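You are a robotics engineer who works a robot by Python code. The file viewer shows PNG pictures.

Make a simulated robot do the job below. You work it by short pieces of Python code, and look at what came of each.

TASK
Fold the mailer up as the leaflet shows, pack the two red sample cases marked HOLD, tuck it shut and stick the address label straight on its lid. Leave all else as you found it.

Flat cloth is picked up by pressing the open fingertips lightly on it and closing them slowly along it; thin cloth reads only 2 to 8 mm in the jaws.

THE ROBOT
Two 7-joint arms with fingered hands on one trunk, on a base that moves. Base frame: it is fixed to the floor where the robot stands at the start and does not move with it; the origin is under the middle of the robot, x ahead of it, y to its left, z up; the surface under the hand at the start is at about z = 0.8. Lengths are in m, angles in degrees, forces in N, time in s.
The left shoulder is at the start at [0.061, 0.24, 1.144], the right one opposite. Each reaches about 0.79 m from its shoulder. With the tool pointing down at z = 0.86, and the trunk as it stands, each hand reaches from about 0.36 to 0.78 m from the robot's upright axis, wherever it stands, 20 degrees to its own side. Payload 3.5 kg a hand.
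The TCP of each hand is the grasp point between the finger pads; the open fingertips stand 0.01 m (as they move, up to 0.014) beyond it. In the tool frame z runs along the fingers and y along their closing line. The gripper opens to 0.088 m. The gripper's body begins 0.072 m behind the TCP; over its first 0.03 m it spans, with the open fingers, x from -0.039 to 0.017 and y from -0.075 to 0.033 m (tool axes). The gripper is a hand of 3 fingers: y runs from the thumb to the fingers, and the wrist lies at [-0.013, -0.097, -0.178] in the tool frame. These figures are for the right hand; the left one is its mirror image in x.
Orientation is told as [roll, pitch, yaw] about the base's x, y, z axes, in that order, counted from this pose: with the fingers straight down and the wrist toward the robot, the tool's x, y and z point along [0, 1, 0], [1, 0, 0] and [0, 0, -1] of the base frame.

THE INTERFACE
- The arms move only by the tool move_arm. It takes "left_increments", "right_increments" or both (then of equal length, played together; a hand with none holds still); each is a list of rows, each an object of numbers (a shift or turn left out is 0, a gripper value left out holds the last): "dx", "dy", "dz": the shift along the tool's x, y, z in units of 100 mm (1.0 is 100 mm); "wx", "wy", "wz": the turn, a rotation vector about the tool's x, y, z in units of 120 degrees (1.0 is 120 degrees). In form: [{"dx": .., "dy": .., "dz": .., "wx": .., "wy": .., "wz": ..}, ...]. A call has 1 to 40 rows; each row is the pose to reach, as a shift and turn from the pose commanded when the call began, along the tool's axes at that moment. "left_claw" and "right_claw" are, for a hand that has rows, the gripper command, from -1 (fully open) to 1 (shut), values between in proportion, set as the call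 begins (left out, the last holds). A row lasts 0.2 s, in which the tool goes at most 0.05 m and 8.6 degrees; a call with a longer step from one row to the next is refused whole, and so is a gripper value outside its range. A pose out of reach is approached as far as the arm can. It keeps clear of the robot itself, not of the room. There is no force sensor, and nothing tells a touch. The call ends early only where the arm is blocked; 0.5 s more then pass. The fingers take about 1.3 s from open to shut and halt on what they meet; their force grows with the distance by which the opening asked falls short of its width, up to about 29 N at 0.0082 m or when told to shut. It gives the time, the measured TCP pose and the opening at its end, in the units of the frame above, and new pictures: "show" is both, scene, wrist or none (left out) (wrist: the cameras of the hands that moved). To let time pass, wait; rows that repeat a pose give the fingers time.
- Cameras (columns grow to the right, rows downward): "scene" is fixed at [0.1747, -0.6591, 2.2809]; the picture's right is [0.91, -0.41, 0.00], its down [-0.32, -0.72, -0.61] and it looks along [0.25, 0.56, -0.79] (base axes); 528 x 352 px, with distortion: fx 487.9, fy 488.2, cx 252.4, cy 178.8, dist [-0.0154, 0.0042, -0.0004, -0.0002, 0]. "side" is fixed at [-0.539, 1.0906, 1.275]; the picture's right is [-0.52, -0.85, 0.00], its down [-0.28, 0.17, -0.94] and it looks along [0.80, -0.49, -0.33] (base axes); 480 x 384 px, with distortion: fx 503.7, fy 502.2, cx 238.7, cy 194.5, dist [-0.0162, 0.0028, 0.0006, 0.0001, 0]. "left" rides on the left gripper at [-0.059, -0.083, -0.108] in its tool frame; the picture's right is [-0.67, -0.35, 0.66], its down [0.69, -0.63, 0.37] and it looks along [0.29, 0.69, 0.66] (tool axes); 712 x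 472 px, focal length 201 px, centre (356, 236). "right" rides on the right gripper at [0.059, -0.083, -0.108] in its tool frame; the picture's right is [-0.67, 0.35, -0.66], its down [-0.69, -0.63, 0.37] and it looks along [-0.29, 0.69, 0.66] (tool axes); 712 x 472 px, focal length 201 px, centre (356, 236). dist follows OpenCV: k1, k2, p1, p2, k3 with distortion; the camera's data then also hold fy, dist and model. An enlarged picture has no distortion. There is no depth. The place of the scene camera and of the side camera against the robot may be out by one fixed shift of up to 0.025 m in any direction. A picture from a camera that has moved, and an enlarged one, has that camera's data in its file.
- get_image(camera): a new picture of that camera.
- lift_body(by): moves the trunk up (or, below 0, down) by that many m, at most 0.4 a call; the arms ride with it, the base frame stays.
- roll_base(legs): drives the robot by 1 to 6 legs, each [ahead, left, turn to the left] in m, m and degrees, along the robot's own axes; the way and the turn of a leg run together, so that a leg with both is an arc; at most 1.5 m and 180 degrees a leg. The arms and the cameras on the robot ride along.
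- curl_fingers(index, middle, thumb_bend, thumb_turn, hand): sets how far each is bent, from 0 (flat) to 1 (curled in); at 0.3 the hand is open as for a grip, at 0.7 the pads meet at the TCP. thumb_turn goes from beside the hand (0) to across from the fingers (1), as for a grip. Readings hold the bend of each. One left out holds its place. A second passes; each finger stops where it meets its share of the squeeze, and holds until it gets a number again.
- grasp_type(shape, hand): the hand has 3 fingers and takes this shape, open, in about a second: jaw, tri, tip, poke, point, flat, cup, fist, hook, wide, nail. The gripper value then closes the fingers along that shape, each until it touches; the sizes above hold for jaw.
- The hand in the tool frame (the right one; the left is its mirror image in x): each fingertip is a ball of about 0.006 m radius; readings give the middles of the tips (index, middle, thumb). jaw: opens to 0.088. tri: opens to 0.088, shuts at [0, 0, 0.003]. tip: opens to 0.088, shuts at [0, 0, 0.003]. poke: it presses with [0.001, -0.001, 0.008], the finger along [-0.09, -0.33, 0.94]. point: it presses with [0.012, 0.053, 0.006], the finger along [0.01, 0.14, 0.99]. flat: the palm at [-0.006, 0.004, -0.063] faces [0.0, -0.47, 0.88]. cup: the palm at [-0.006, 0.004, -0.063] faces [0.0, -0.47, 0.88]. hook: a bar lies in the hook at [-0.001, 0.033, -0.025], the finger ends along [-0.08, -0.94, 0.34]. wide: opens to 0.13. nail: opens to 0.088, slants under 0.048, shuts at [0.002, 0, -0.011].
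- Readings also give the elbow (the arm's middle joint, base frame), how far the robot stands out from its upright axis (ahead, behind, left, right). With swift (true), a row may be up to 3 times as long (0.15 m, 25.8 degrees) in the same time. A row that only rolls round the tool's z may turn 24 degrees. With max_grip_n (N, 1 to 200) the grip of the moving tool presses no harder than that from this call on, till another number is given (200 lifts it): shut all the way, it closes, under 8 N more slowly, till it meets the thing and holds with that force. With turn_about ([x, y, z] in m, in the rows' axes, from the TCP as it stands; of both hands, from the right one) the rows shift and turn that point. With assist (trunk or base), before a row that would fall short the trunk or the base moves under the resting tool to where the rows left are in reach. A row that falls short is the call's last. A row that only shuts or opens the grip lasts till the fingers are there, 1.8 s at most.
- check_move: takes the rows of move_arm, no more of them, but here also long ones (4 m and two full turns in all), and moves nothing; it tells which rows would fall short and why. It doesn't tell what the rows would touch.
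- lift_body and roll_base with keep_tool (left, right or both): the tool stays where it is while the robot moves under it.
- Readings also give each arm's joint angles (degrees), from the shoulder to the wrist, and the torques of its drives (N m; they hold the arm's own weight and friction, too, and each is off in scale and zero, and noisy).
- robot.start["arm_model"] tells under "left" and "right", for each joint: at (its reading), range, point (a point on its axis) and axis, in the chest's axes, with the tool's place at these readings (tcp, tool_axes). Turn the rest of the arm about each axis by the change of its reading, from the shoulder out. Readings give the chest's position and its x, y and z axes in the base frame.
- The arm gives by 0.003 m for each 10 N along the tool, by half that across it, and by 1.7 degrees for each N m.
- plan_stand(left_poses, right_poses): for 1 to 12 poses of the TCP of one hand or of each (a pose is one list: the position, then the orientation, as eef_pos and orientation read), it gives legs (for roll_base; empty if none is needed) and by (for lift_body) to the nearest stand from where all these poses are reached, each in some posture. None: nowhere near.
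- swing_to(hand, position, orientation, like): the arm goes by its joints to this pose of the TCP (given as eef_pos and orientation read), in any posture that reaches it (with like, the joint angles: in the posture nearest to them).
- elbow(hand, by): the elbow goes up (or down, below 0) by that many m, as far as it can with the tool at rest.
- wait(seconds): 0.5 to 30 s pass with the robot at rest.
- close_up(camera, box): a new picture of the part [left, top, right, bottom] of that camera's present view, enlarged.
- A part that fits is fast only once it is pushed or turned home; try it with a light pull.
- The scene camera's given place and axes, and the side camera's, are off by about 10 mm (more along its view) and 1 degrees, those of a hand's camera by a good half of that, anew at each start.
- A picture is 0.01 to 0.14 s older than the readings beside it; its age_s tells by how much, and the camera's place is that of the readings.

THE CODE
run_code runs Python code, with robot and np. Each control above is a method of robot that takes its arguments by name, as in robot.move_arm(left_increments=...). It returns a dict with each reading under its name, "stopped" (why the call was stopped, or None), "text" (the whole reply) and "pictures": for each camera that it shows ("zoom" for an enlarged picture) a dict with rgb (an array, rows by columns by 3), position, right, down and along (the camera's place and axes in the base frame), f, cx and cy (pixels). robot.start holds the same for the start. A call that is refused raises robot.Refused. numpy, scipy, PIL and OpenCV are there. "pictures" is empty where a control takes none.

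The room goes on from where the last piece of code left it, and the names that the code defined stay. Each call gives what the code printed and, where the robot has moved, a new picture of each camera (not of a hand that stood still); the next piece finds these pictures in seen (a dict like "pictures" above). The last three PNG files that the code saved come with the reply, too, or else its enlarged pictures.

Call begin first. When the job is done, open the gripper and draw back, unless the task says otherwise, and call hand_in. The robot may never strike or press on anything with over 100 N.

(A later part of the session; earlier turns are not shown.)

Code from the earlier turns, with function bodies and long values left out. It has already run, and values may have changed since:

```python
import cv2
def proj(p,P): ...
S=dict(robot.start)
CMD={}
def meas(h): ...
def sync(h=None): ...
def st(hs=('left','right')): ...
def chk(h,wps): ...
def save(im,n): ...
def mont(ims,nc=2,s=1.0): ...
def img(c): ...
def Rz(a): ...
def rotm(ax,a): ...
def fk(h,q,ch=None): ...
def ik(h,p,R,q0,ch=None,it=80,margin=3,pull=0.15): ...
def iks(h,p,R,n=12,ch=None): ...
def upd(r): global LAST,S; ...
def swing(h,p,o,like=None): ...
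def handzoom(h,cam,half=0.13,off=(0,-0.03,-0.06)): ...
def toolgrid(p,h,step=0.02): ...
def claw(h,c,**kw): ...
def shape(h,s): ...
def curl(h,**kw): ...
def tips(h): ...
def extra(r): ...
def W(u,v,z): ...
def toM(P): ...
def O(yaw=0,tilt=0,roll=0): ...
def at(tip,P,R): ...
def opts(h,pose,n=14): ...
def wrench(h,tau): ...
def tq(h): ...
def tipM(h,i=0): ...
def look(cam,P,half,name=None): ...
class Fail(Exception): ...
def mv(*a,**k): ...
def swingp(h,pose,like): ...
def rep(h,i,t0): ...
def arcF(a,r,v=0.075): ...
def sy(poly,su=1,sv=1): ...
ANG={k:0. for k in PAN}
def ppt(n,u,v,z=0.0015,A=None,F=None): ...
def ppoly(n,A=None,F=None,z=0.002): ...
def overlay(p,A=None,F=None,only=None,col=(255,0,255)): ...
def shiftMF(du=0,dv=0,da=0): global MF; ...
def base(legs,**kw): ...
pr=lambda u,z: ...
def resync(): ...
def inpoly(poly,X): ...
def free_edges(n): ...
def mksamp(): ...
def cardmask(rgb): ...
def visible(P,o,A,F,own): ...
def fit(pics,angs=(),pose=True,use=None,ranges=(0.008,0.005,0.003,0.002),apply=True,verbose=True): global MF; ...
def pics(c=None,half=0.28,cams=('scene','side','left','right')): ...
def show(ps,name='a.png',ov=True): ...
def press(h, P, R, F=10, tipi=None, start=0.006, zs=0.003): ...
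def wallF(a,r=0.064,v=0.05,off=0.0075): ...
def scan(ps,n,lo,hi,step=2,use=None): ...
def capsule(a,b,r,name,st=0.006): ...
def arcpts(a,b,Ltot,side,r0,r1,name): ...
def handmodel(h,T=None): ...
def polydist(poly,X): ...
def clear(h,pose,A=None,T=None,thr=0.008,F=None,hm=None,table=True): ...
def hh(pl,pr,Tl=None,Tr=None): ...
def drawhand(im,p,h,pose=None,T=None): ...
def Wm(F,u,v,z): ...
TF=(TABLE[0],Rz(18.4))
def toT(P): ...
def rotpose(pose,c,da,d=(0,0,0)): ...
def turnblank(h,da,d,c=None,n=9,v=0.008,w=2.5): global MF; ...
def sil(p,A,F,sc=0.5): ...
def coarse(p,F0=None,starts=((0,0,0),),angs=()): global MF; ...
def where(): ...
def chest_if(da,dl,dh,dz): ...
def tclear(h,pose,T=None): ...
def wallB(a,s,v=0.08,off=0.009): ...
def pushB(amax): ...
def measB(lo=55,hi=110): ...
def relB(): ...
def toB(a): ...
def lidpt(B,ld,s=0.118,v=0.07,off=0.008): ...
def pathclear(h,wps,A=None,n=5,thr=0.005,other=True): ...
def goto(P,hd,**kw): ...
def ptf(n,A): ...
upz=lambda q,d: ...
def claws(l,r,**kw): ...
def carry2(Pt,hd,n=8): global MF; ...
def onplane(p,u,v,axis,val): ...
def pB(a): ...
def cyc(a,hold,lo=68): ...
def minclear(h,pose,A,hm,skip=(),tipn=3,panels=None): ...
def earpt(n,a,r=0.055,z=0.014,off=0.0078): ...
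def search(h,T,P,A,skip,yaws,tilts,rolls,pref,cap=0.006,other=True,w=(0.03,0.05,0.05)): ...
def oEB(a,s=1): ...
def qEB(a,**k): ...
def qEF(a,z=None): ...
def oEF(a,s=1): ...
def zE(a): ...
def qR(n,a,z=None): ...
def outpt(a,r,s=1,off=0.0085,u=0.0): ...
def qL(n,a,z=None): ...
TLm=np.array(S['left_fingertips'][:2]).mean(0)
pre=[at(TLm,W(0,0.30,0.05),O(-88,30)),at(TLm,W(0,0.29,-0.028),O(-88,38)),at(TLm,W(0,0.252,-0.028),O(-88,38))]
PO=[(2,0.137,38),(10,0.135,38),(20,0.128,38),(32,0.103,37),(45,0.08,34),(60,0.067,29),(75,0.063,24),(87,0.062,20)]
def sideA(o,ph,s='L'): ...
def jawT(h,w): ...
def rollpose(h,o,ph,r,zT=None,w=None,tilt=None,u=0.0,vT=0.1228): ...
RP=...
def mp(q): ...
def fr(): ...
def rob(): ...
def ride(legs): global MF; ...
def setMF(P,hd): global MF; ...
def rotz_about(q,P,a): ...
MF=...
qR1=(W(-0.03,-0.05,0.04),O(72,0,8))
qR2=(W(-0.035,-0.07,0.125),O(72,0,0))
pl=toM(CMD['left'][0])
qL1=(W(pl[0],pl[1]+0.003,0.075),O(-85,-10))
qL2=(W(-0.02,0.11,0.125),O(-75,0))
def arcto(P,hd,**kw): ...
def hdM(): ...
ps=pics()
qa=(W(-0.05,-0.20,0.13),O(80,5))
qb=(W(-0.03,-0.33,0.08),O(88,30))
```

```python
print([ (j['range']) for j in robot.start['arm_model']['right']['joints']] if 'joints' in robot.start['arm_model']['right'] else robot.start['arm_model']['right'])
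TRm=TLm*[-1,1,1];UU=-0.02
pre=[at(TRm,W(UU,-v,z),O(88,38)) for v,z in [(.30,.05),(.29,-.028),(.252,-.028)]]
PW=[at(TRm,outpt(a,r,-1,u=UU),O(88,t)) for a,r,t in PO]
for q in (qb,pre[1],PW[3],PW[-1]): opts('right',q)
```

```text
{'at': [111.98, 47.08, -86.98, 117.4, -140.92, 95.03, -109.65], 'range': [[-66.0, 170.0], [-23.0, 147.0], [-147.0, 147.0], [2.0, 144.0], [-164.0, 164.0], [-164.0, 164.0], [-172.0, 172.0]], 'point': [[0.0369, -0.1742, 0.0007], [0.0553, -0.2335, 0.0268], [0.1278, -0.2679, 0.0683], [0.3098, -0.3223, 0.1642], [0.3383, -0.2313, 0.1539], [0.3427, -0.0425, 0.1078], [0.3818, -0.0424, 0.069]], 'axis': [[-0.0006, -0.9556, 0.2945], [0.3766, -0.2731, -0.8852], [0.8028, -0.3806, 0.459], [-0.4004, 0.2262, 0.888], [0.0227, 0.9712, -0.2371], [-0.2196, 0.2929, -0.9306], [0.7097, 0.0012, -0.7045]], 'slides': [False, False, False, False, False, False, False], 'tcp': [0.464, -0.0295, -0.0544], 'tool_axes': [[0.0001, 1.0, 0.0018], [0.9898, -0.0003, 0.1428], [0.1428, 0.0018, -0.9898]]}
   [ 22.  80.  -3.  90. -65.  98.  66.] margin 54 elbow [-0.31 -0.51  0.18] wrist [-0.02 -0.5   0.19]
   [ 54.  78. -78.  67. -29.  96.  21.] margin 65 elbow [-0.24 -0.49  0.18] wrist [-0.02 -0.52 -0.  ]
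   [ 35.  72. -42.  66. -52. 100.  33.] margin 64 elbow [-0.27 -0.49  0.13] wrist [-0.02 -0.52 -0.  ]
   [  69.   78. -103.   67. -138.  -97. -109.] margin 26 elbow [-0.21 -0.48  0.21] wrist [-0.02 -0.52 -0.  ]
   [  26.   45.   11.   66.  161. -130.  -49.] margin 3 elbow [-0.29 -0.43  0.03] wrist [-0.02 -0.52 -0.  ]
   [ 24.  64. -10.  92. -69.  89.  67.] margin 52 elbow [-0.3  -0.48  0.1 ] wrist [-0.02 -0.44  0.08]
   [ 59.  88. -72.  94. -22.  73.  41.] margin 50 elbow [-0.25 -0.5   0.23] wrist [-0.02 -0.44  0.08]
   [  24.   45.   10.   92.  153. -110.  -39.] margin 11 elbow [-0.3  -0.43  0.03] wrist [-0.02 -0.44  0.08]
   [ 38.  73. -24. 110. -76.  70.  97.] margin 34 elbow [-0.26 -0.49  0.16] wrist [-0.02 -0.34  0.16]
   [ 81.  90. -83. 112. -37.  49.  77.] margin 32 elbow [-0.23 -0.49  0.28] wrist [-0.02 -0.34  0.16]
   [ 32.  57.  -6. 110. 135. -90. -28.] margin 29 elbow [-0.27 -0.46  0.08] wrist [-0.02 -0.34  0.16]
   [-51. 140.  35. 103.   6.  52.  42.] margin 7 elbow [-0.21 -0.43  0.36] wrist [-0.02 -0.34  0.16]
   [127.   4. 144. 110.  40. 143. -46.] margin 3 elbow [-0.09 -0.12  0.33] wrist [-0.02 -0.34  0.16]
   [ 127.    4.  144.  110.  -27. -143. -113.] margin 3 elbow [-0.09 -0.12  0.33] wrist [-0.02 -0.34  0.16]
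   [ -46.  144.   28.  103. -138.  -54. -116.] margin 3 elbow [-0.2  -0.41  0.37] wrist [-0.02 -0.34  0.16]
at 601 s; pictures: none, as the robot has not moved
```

```python
qc=(W(-0.06,-0.40,0.20),O(65,10))
chk('right',[qa,qc]);pathclear('right',[qa,qc])
q0_,e,m,_=ik('right',qc[0],qc[1],S['right_joint angles'],pull=0.03);print(np.round(q0_),e,m)
q1_,e,m,_=ik('right',qc[0],qc[1],[30,75,-20,95,-65,85,66],pull=0.03);print(np.round(q1_),e,m)
```

```text
every row is in reach
right fingertips at the last pose, as now bent (base frame): [[0.248, 0.239, 1.001], [0.261, 0.236, 1.0], [0.257, 0.245, 1.005]]
 seg 0 [] (132, 'index', 'index')
 seg 1 [] (312, 'middle', 'middle')
[ 166.  129. -132.  101.  161.  -99.  -25.] 0.00012679087652582794 3.0
[-16.  94.  49.  97. -73.  96.  96.] 1.875574082566473e-06 46.64483546020526
at 601 s; pictures: scene, side
```

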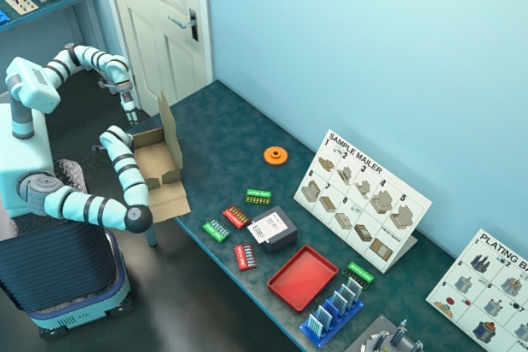

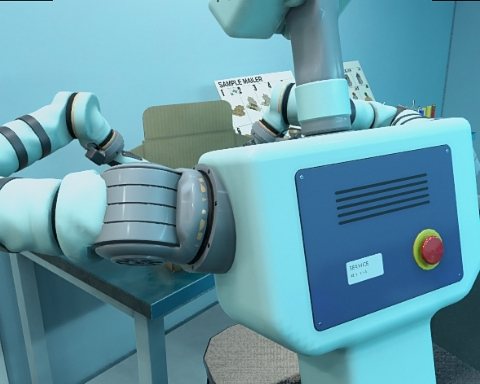

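```python
def swingsim(h,qA,qB,n=12):
    hm=handmodel(h);out=[];dm=1
    for t in np.linspace(0,1,n):
        q=np.array(qA)*(1-t)+np.array(qB)*t;P,R,pts,_=fk(h,q)
        c=clear(h,(P,R),thr=0.12,hm=hm,table=False);d=min([int(x.rsplit(' ',1)[1]) for x in c]+[120])
        out.append((np.round(toM(P),2).tolist(),d))
    print(out)
for P,o in [((-0.10,-0.27,0.15),(60,0)),((-0.12,-0.32,0.15),(45,0)),((-0.12,-0.36,0.14),(30,0))]:
    q=(W(*P),O(*o));a,e,m,_=ik('right',q[0],q[1],S['right_joint angles'],pull=0.03)
    b,e2,m2,_=ik('right',qb[0]+[0,0,0.05],qb[1],[30,75,-20,95,-65,85,66],pull=0.03)
    print(P,np.round(a),round(m),np.round(b),round(m2));swingsim('right',a,b)
```

```text
(-0.1, -0.27, 0.15) [  7.  86.  32. 131. 138. -89.  11.] 13 [ 25.  90.  -7.  91. -54.  96.  66.] 53
[([-0.1, -0.27, 0.15], 120), ([-0.03, -0.28, 0.17], 120), ([0.03, -0.29, 0.19], 120), ([0.07, -0.31, 0.23], 120), ([0.1, -0.32, 0.27], 120), ([0.11, -0.33, 0.3], 120), ([0.11, -0.32, 0.31], 120), ([0.09, -0.3, 0.31], 120), ([0.07, -0.29, 0.28], 120), ([0.04, -0.29, 0.23], 120), ([0.01, -0.3, 0.18], 120), ([-0.03, -0.33, 0.13], 120)]
(-0.12, -0.32, 0.15) [  -4.   76.   49.  133.  136. -100.   24.] 11 [ 25.  90.  -7.  91. -54.  96.  66.] 53
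[([-0.12, -0.32, 0.15], 120), ([-0.06, -0.32, 0.17], 120), ([0.01, -0.34, 0.19], 120), ([0.05, -0.35, 0.23], 120), ([0.09, -0.36, 0.27], 120), ([0.1, -0.36, 0.3], 120), ([0.1, -0.34, 0.32], 120), ([0.09, -0.32, 0.31], 120), ([0.07, -0.3, 0.28], 120), ([0.04, -0.29, 0.23], 120), ([0.01, -0.3, 0.18], 120), ([-0.03, -0.33, 0.13], 120)]
(-0.12, -0.36, 0.14) [  -8.   70.   54.  133.  129. -105.   34.] 11 [ 25.  90.  -7.  91. -54.  96.  66.] 53
[([-0.12, -0.36, 0.14], 120), ([-0.06, -0.36, 0.16], 120), ([0.0, -0.37, 0.19], 120), ([0.05, -0.38, 0.22], 120), ([0.08, -0.39, 0.26], 120), ([0.1, -0.38, 0.29], 120), ([0.1, -0.36, 0.31], 120), ([0.09, -0.33, 0.3], 120), ([0.07, -0.3, 0.28], 120), ([0.04, -0.29, 0.23], 120), ([0.01, -0.3, 0.18], 120), ([-0.03, -0.33, 0.13], 120)]
at 601 s; pictures: none, as the robot has not moved
```

```python
q=(W(-0.11,-0.30,0.15),O(50,0));chk('right',[q]);mv(R=q,v=0.04)
swingp('right',(qb[0]+[0,0,0.05],qb[1]),[30,75,-20,95,-65,85,66]);sync('right')
shape('right','wide');claw('left',1.0)
TRm=np.array(S['right_fingertips'])[:2].mean(0);print(TRm,S['right_fingertips'])
pre=[at(TRm,W(UU,-v,z),O(88,38)) for v,z in [(.30,.05),(.29,-.028),(.252,-.028)]]
PW=[at(TRm,outpt(a,r,-1,u=UU),O(88,t)) for a,r,t in PO]
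chk('right',pre+PW)
for q,a in zip(pre+PW,[0,0,0]+[p[0] for p in PO]): print(mp(q),tclear('right',q),clear('right',q,sideA(a,0,'R'),thr=0.004,table=False))
qp=(W(0.0,0.035,0.11),O(-65));chk('left',[qp,(W(0.0,0.035,0.005),O(-65))]);pathclear('left',[qp,(W(0.0,0.035,0.02),O(-65))])
```

```text
every row is in reach
right fingertips at the last pose, as now bent (base frame): [[0.202, 0.342, 0.951], [0.214, 0.336, 0.949], [0.213, 0.346, 0.953]]
plan [ 26.  89.  -8.  91. -54.  97.  66.] 0.0 53
got  [23.9, 90.9, -7.1, 91.2, -51.9, 96.2, 64.9]
[-0.0018  0.0714 -0.0109] [[0.0052, 0.0709, -0.0115], [-0.0088, 0.0719, -0.0104], [-0.0002, -0.0694, -0.013]]
every row is in reach
right fingertips at the last pose, as now bent (base frame): [[0.301, 0.508, 0.863], [0.315, 0.508, 0.862], [0.295, 0.375, 0.816]]
[-0.0235 -0.3494 -0.0026] ('middletip', 55) []
[-0.0235 -0.3394 -0.0806] ('middletip', 26) []
[-0.0235 -0.3014 -0.0806] ('middletip', 13) ['middle-iR 4']
[-0.0235 -0.3016 -0.0543] ('middletip', 13) ['index-iR -8', 'indextip-iR 0', 'middle-iR -6', 'middletip-iR 1']
[-0.0235 -0.2989 -0.0355] ('middletip', 18) ['index-iR -7', 'indextip-iR 0', 'middle-iR -8', 'middletip-iR 1']
[-0.0235 -0.2876 -0.0148] ('middletip', 34) ['index-iR -7', 'indextip-iR 1', 'middle-iR -7', 'middletip-iR 0']
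[-0.0236 -0.2572 -0.0023] ('middletip', 43) ['index-iR -3', 'indextip-iR 1', 'middle-iR -6', 'middletip-iR 0']
[-0.0237 -0.2306  0.0036] ('thumbtip', 40) ['indextip-oR 3', 'middletip-oR 2', 'index-sR 2', 'indextip-sR 1', 'middle-sR 0', 'middletip-sR 0', 'index-iR -1', 'indextip-iR 1', 'middle-iR -3', 'middletip-iR 0']
[-0.0238 -0.2129  0.0116] ('thumbtip', 35) ['index-oR 0', 'indextip-oR 1', 'middle-oR -1', 'middletip-oR 0', 'index-sR 0', 'indextip-sR 2', 'middle-sR -1', 'middletip-sR 3', 'index-iR 2', 'middle-iR -1']
[-0.0239 -0.2002  0.0216] ('thumbtip', 31) ['index-oR 2', 'indextip-oR 1', 'middle-oR -0', 'middletip-oR 0', 'index-sR 2', 'middle-sR 1', 'middle-iR 2']
[-0.024  -0.19    0.0288] ('thumbtip', 32) ['indextip-eFR 3', 'middle-eFR 4', 'middletip-eFR 1', 'index-oR 2', 'indextip-oR 1', 'middle-oR 1', 'middletip-oR 0', 'index-sR 4', 'middle-sR 2']
every row is in reach
left fingertips at the last pose, as now bent (base frame): [[0.327, 0.67, 0.804], [0.343, 0.675, 0.802], [0.336, 0.669, 0.805]]
 seg 0 [] (267, 'index', 'middletip')
 seg 1 [] (269, 'index', 'middletip')
at 610 s; pictures: scene, right, left, side
```

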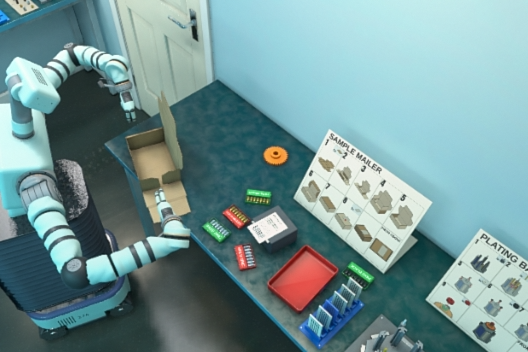

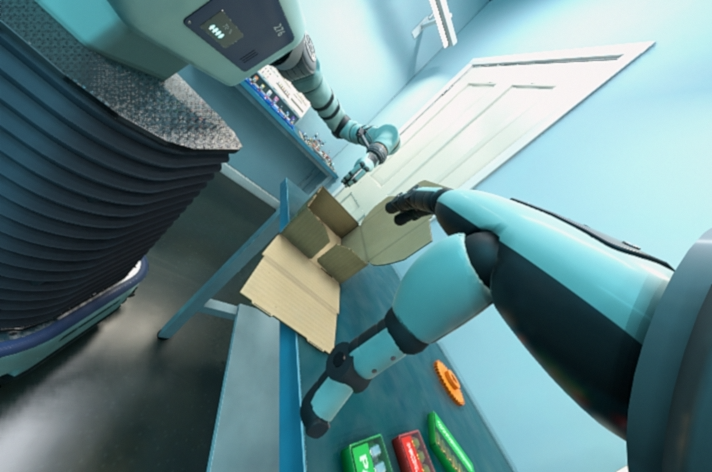

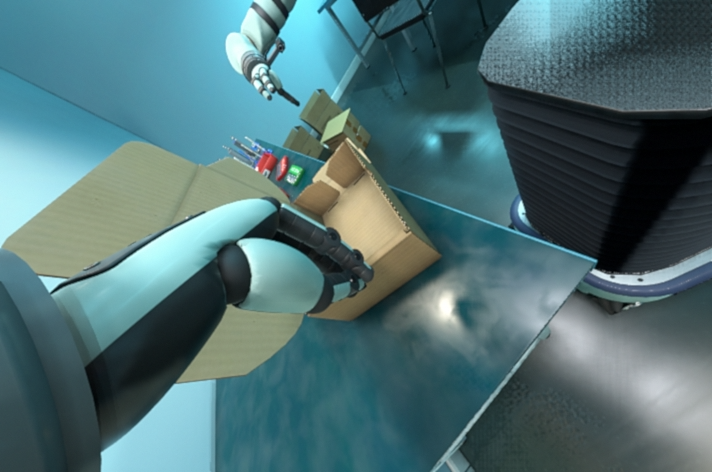

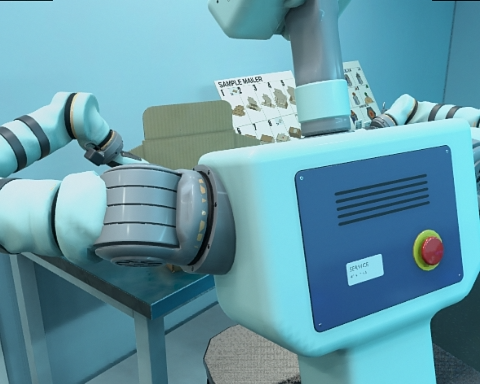

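```python
mv(L=[qp,(W(0.0,0.035,0.04),O(-65))],v=0.03)
press('left',(0.0,0.035),O(-65),F=15)
UU=-0.027
pre=[at(TRm,W(UU,-v,z),O(88,38)) for v,z in [(.30,.05),(.29,-.028),(.252,-.028)]]
PW=[at(TRm,outpt(a,r,-1,u=UU),O(88,t)) for a,r,t in PO]
mv(R=pre[0],v=0.03)
p=img('right');im=overlay(p).copy()
for z_ in (0,-0.03):
    uv=proj(p,np.array([Wm(TF,0,y,z_) for y in np.linspace(-0.6,0,25)]))
    for a in uv: cv2.circle(im,(int(a[0]),int(a[1])),2,(255,255,0),-1)
save(im,'a.png')
```

```text
press left tips z [0.0097 0.0097 0.0114] F [ -1.1   4.9 -11.6]
at 617 s; pictures: scene, right, left, side, a.png
```

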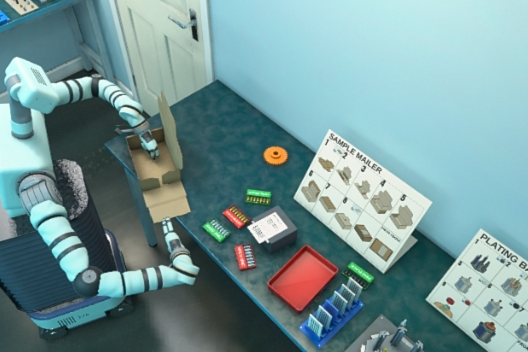

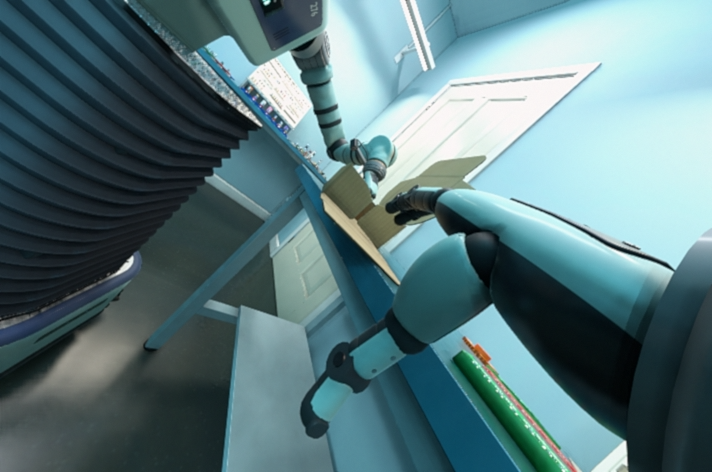

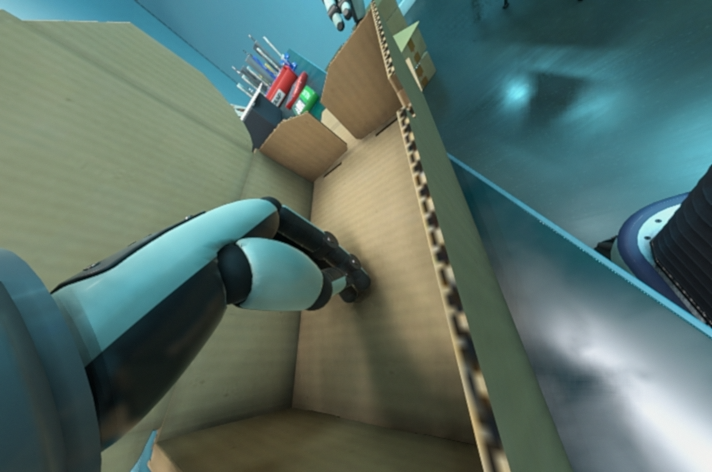

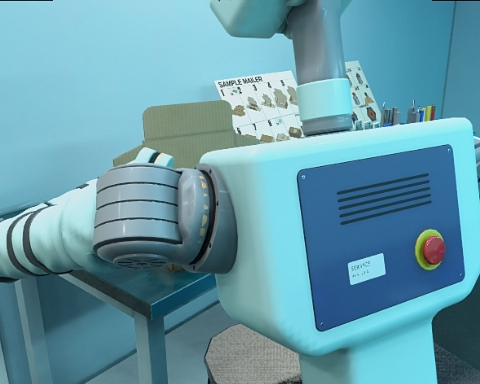

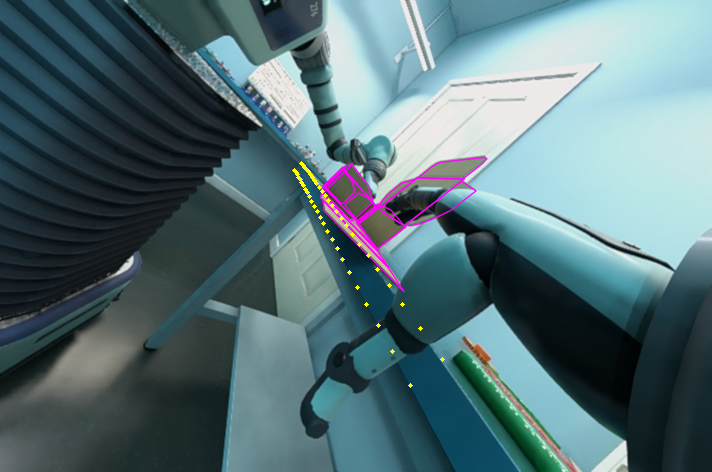

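```python
mv(L=upz(CMD['left'],-0.0015),v=0.005)
mv(R=pre[1:],v=0.02);t0=tq('right')
mv(R=PW[:5],v=0.012);rep('right',0,t0)
ANG.update(oR=47)
ps=pics();scan(ps,'oR',30,70,use=['iR']);fit(ps,['oR','iR'],use=['F','lid','tuck','dL','dR','oR','iR','eFR','eBR']);show(ps)
```

```text
[-0.0341 -0.1797  0.0526] [0.0052, 0.0709, -0.0115] F [ 1.9  3.  -0.4]
scan oR [(52, 3837), (50, 3820), (48, 2287), (54, 2223)]
fit d(mm,deg) [-0.7  2.9  0.1] {'oR': 49.9, 'iR': 0.8} n 311 med 0.74
at 622 s; pictures: scene, right, side, a.png
```

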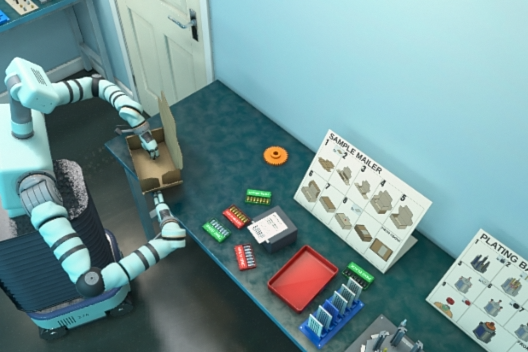

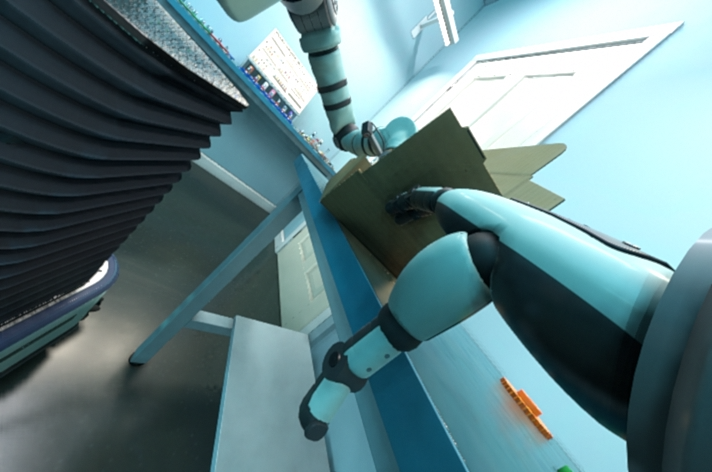

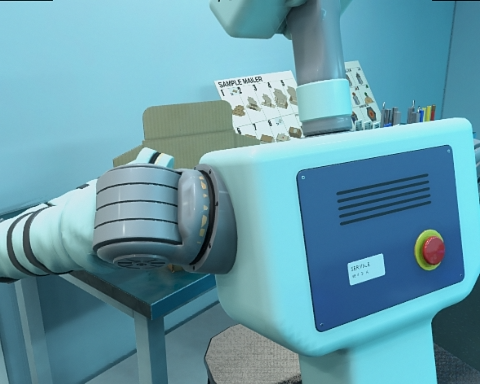

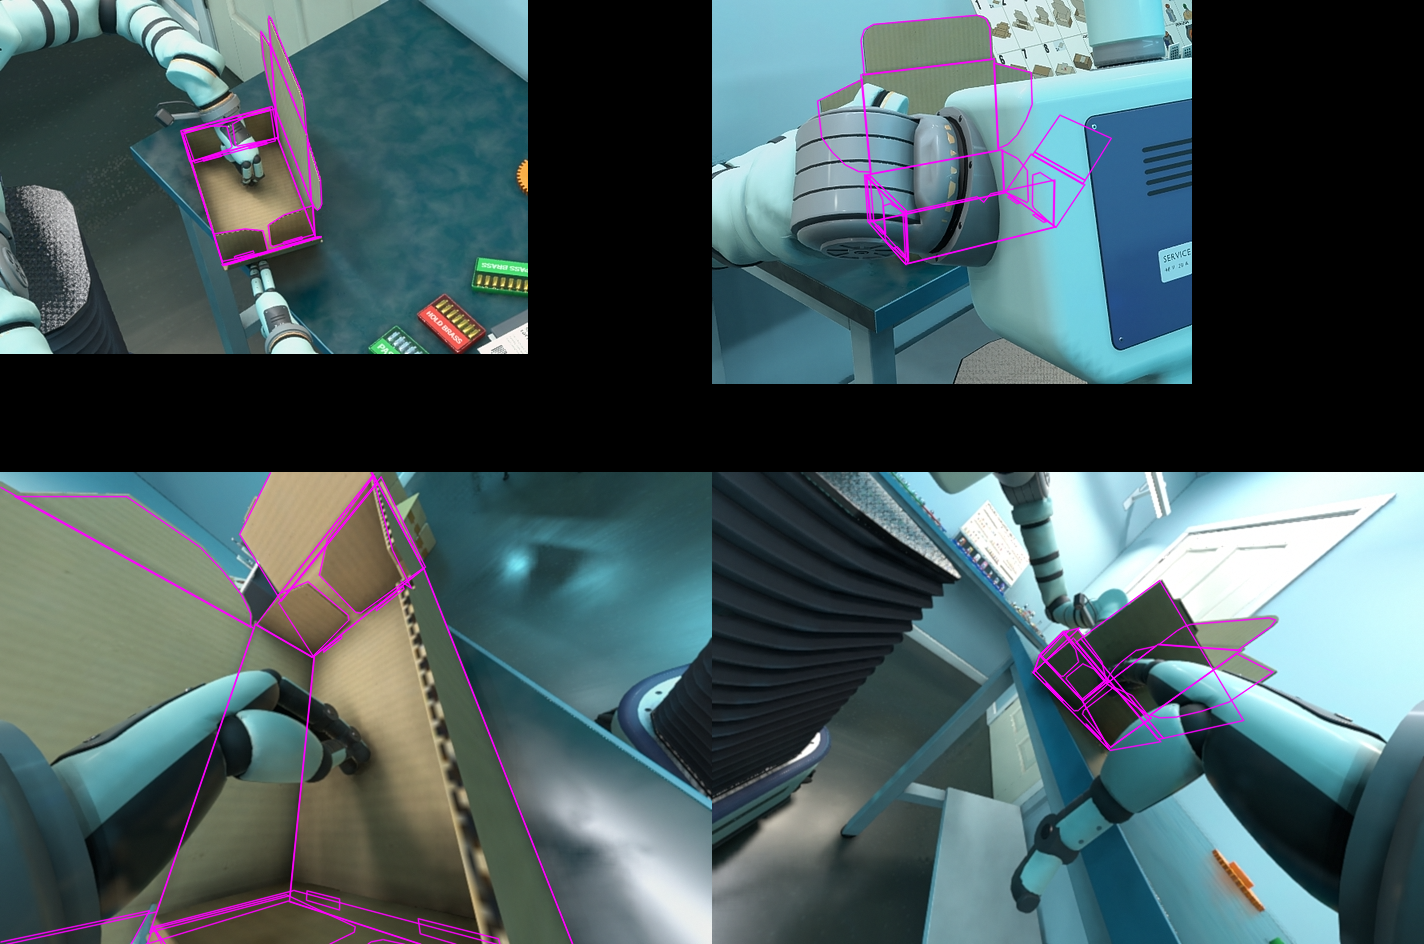

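```python
PW2=[at(TRm,outpt(a,r,-1,u=u_),O(88,t)) for (a,r,t),u_ in zip(PO[5:],(-0.02,-0.012,-0.008))]
print([tclear('right',q) for q in PW2])
mv(R=PW2,v=0.012);rep('right',0,t0)
ANG.update(oR=86,eFR=88,eBR=88)
ps=pics();fit(ps,['oR','iR','eFR','eBR','F','B','lid'],use=['F','lid','tuck','dL','dR','oR','iR','eFR','eBR']);
z=look('left',W(0,-0.11,0.04),0.08)
save(mont([ps[0]['rgb'],z['rgb'],overlay(ps[2]),overlay(ps[3])],2),'a.png')
```

```text
[('thumbtip', 34), ('thumbtip', 23), ('thumbtip', 21)]
[-0.0139 -0.1287  0.0639] [0.0047, 0.0705, -0.0118] F [5.  5.2 0.5]
fit d(mm,deg) [-2.2 -1.4  0.1] {'oR': 93.2, 'iR': -4.1, 'eFR': 87.6, 'eBR': 93.3, 'F': 91.5, 'B': 84.6, 'lid': 0.8} n 240 med 0.57
at 624 s; pictures: scene, right, side, a.png
```

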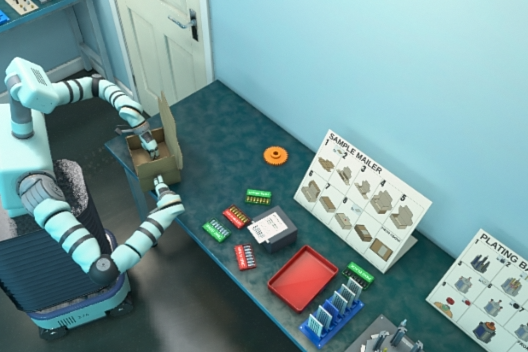

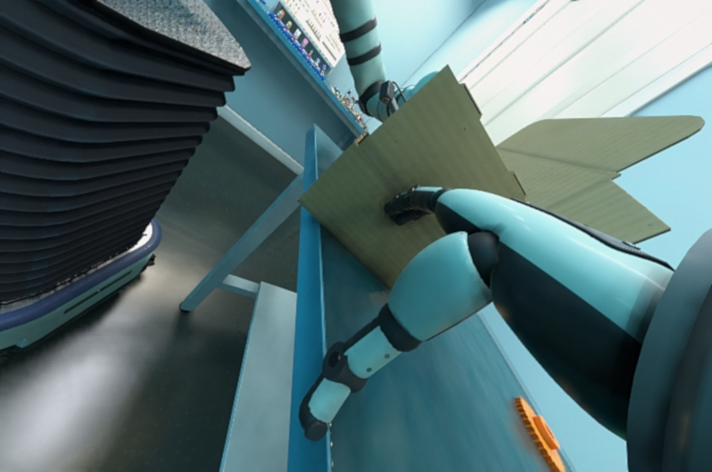

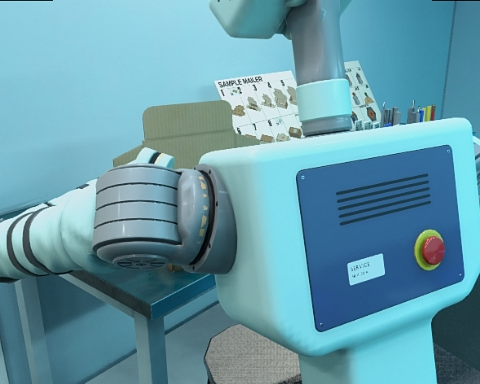

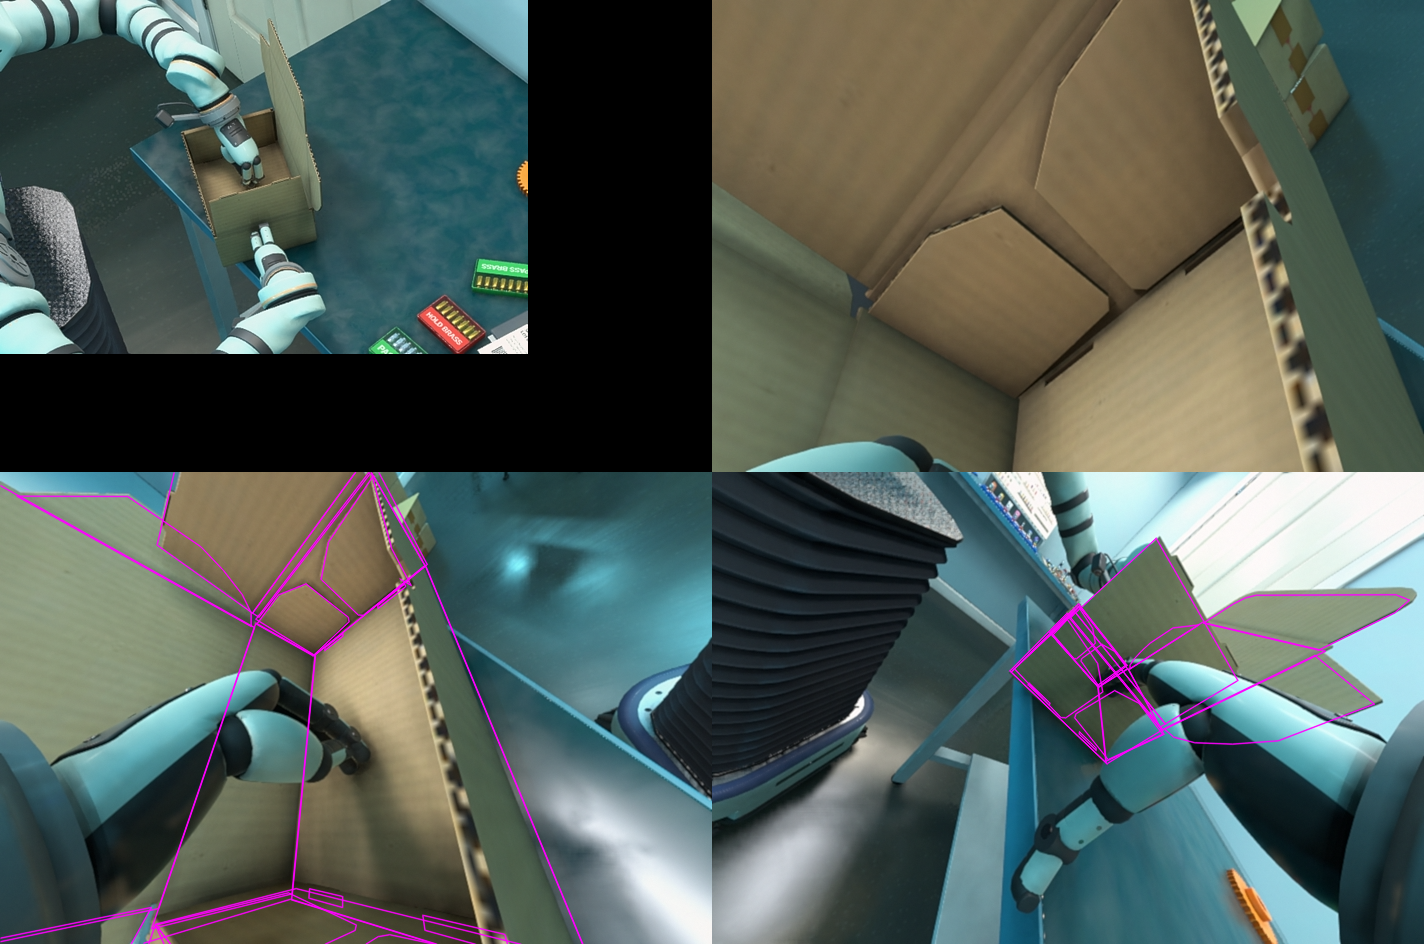

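```python
w1=[at(TRm,outpt(a,r,-1,u=u_),O(88,t)) for a,r,t,u_ in [(75,.07,26,-0.01),(60,.085,33,-0.012),(45,.10,40,-0.012),(36,.115,42,-0.012)]]
w1.append((w1[-1][0]+MF[1]@[0,-0.02,0.035],w1[-1][1]))
print([tclear('right',q) for q in w1])
mv(R=w1,v=0.02)
ANG.update(oR=50,iR=1,sR=0,F=90,B=86,lid=-0.5)
shape('right','jaw');print(claw('right',1-0.064/0.044))
ps=pics();scan(ps,'oR',30,70,use=['iR']);fit(ps,['oR','iR','F','B','lid'],use=['F','lid','tuck','dL','dR','oR','iR','oL']);where();show(ps)
QR=[rollpose('right',o,ph,r,zT,w if w else None,t) for o,ph,r,zT,w,t in RP]
pre_=(QR[0][0][0]+MF[1]@[0,-0.012,-0.008],QR[0][0][1]);sync('right')
chk('right',[pre_]+[q[0] for q in QR]);print([hh(meas('left'),q[0]) for q in QR],[tclear('right',q)[1] for q in [pre_]+[q[0] for q in QR]])
```

```text
[('thumbtip', 24), ('thumbtip', 30), ('thumbtip', 36), ('thumbtip', 42), ('thumbtip', 49)]
0.0633
scan oR [(54, 3520), (52, 3417), (50, 2187), (56, 1977)]
fit d(mm,deg) [ 2.1  2.1 -0. ] {'oR': 54.3, 'iR': -2.8, 'F': 87.9, 'B': 86.1, 'lid': -0.7} n 209 med 0.53
MF [0.3328 0.6381] heading -2.4 in table frame [ 0.0844 -0.2319]
every row is in reach
right fingertips at the last pose, as now bent (base frame): [[0.321, 0.56, 0.823], [0.335, 0.56, 0.824], [0.324, 0.49, 0.852]]
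[(197, 'palm', 'indextip'), (151, 'palm', 'indextip'), (94, 'palm', 'indextip'), (74, 'palm', 'indextip'), (55, 'palm', 'indextip'), (44, 'palm', 'indextip'), (37, 'palm', 'middle'), (33, 'palm', 'middle'), (33, 'palm', 'middle'), (34, 'index', 'middle'), (36, 'index', 'middle'), (38, 'index', 'middle')] [41, 48, 84, 90, 82, 69, 51, 50, 49, 40, 30, 23, 15]
at 628 s; pictures: scene, right, side, a.png
```

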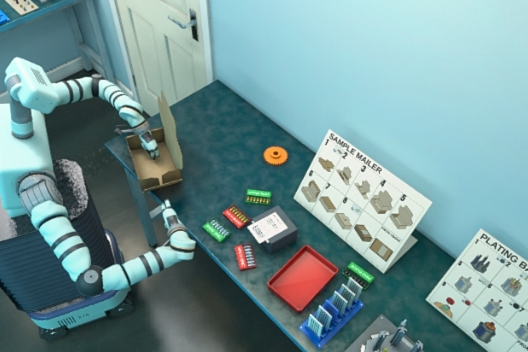

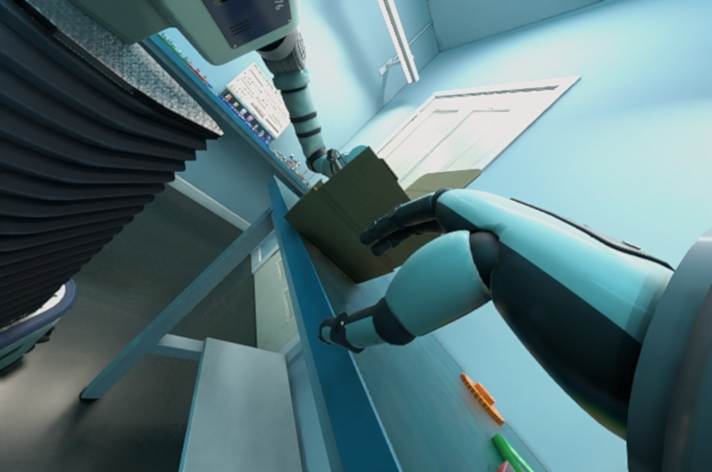

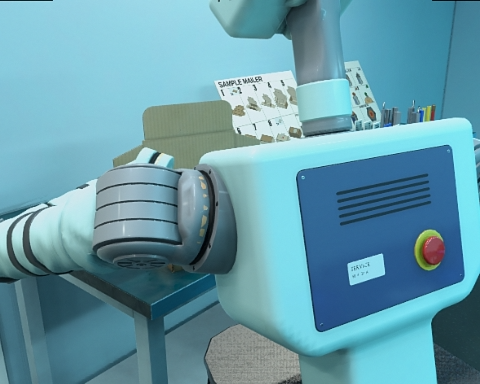

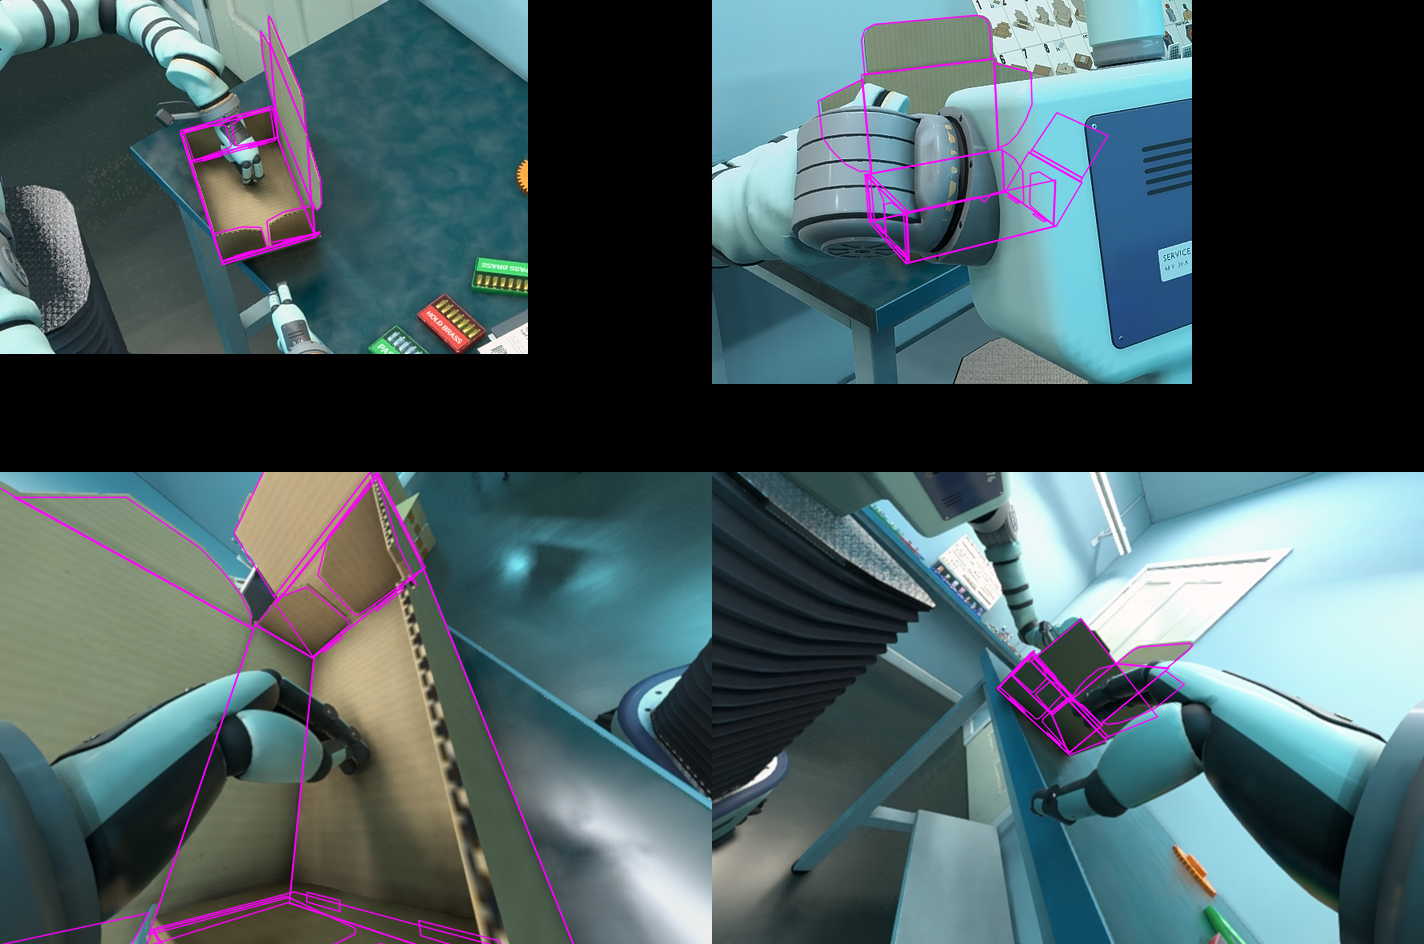

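```python
ANG.update(F=90)
mv(R=[pre_],v=0.02);t0=tq('right')
mv(R=[q[0] for q in QR[:5]],v=0.015);rep('right',0,t0)
ANG.update(sideA(90,70,'R'))
ps=pics();fit(ps,['oR','iR'],use=['oR','iR','F','lid','tuck','dL','dR','oL']);where()
save(mont([overlay(ps[0]),ps[0]['rgb'],overlay(ps[2]),overlay(ps[3])],2),'a.png')
```

```text
[-0.008  -0.0635  0.1063] [0.0048, 0.0372, 0.0043] F [ 3.9 10.2 -1.4]
fit d(mm,deg) [-0.2 -4.9  0.1] {'oR': 92.0, 'iR': 34.2} n 272 med 0.71
MF [0.3324 0.6332] heading -2.4 in table frame [ 0.0824 -0.2364]
at 633 s; pictures: scene, right, side, a.png
```

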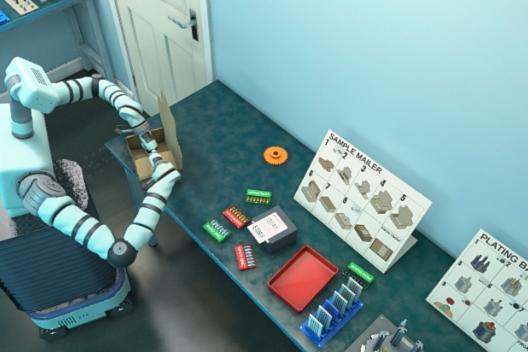

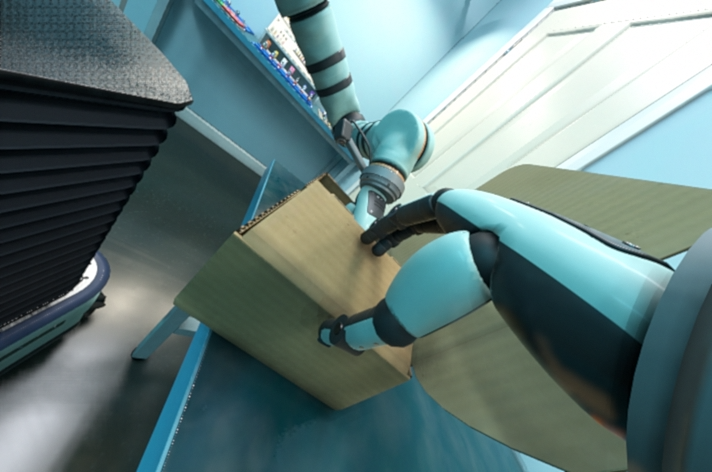

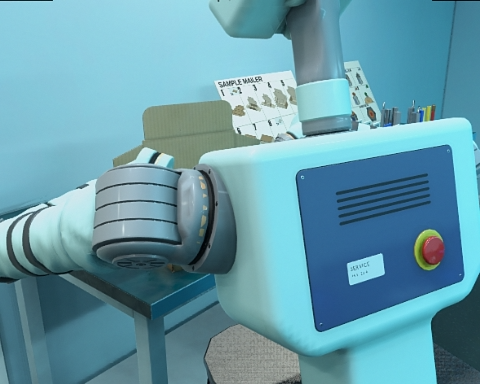

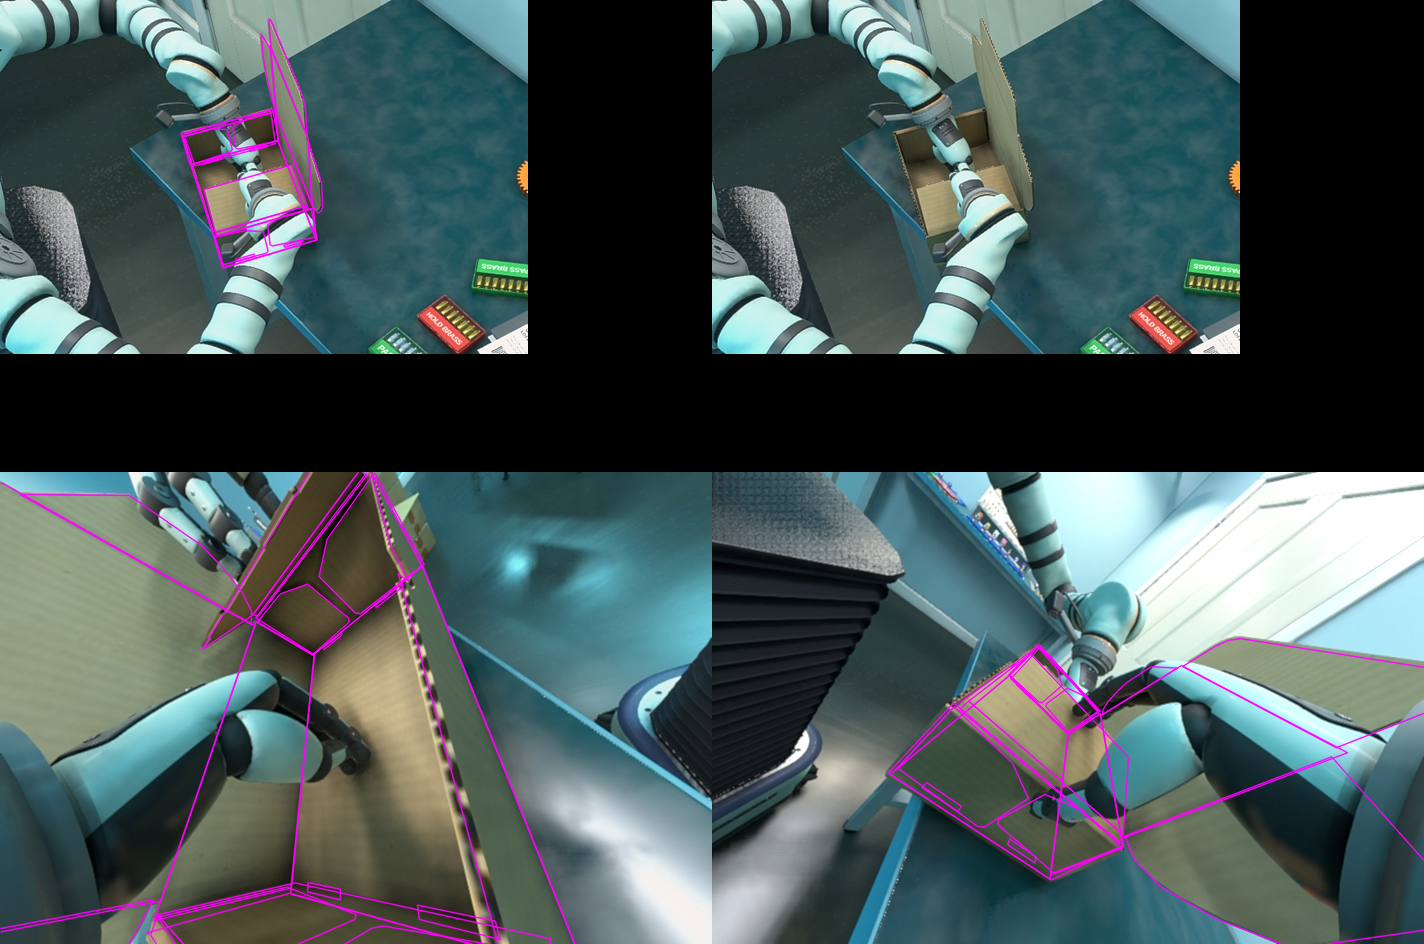

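```python
def fr(h='right'): print('w',S[h+'_grip_width'],'tips',np.round(toM(tips(h)),4).tolist(),'F',np.round(wrench(h,tq(h)-t0)@MF[1],1))
setMF(MF[0][:2]+(MF[1]@[0,0.001,0])[:2],hdM())
QR=[rollpose('right',o,ph,r,zT,w if w else None,t) for o,ph,r,zT,w,t in RP]
mv(R=QR[5][0],v=0.015);fr()
for k in (6,7,8):
    q,w_,t_=QR[k]
    mv(R=q,rc=1-w_/0.044,v=0.012);fr()
upd(robot.wait(seconds=0.5));fr()
ANG.update(sideA(90,133,'R'))
ps=pics();z=look('left',W(0,-0.09,0.04),0.09)
save(mont([ps[0]['rgb'],z['rgb'],overlay(ps[2]),overlay(ps[3])],2),'a.png')
```

```text
w 0.064 tips [[-0.0095, -0.0554, 0.0877], [0.0041, -0.0536, 0.089], [-0.0043, -0.1262, 0.0583]] F [ 4.9 11.2 -3.8]
w 0.0455 tips [[-0.0084, -0.0677, 0.0721], [0.0056, -0.0649, 0.0738], [-0.0025, -0.1216, 0.0598]] F [ 5.3 17.8 -2.8]
w 0.045 tips [[-0.0085, -0.0672, 0.0613], [0.0047, -0.0655, 0.0611], [-0.0032, -0.122, 0.0571]] F [ 6.2 16.8 -2.9]
w 0.0408 tips [[-0.0079, -0.071, 0.0509], [0.0059, -0.0686, 0.0504], [-0.0029, -0.1223, 0.0534]] F [ 5.2 13.6 -5.1]
w 0.0422 tips [[-0.0076, -0.0701, 0.05], [0.0062, -0.0676, 0.05], [-0.0028, -0.1235, 0.0536]] F [ 5.4 12.2 -4.6]
at 637 s; pictures: scene, right, side, a.png
```

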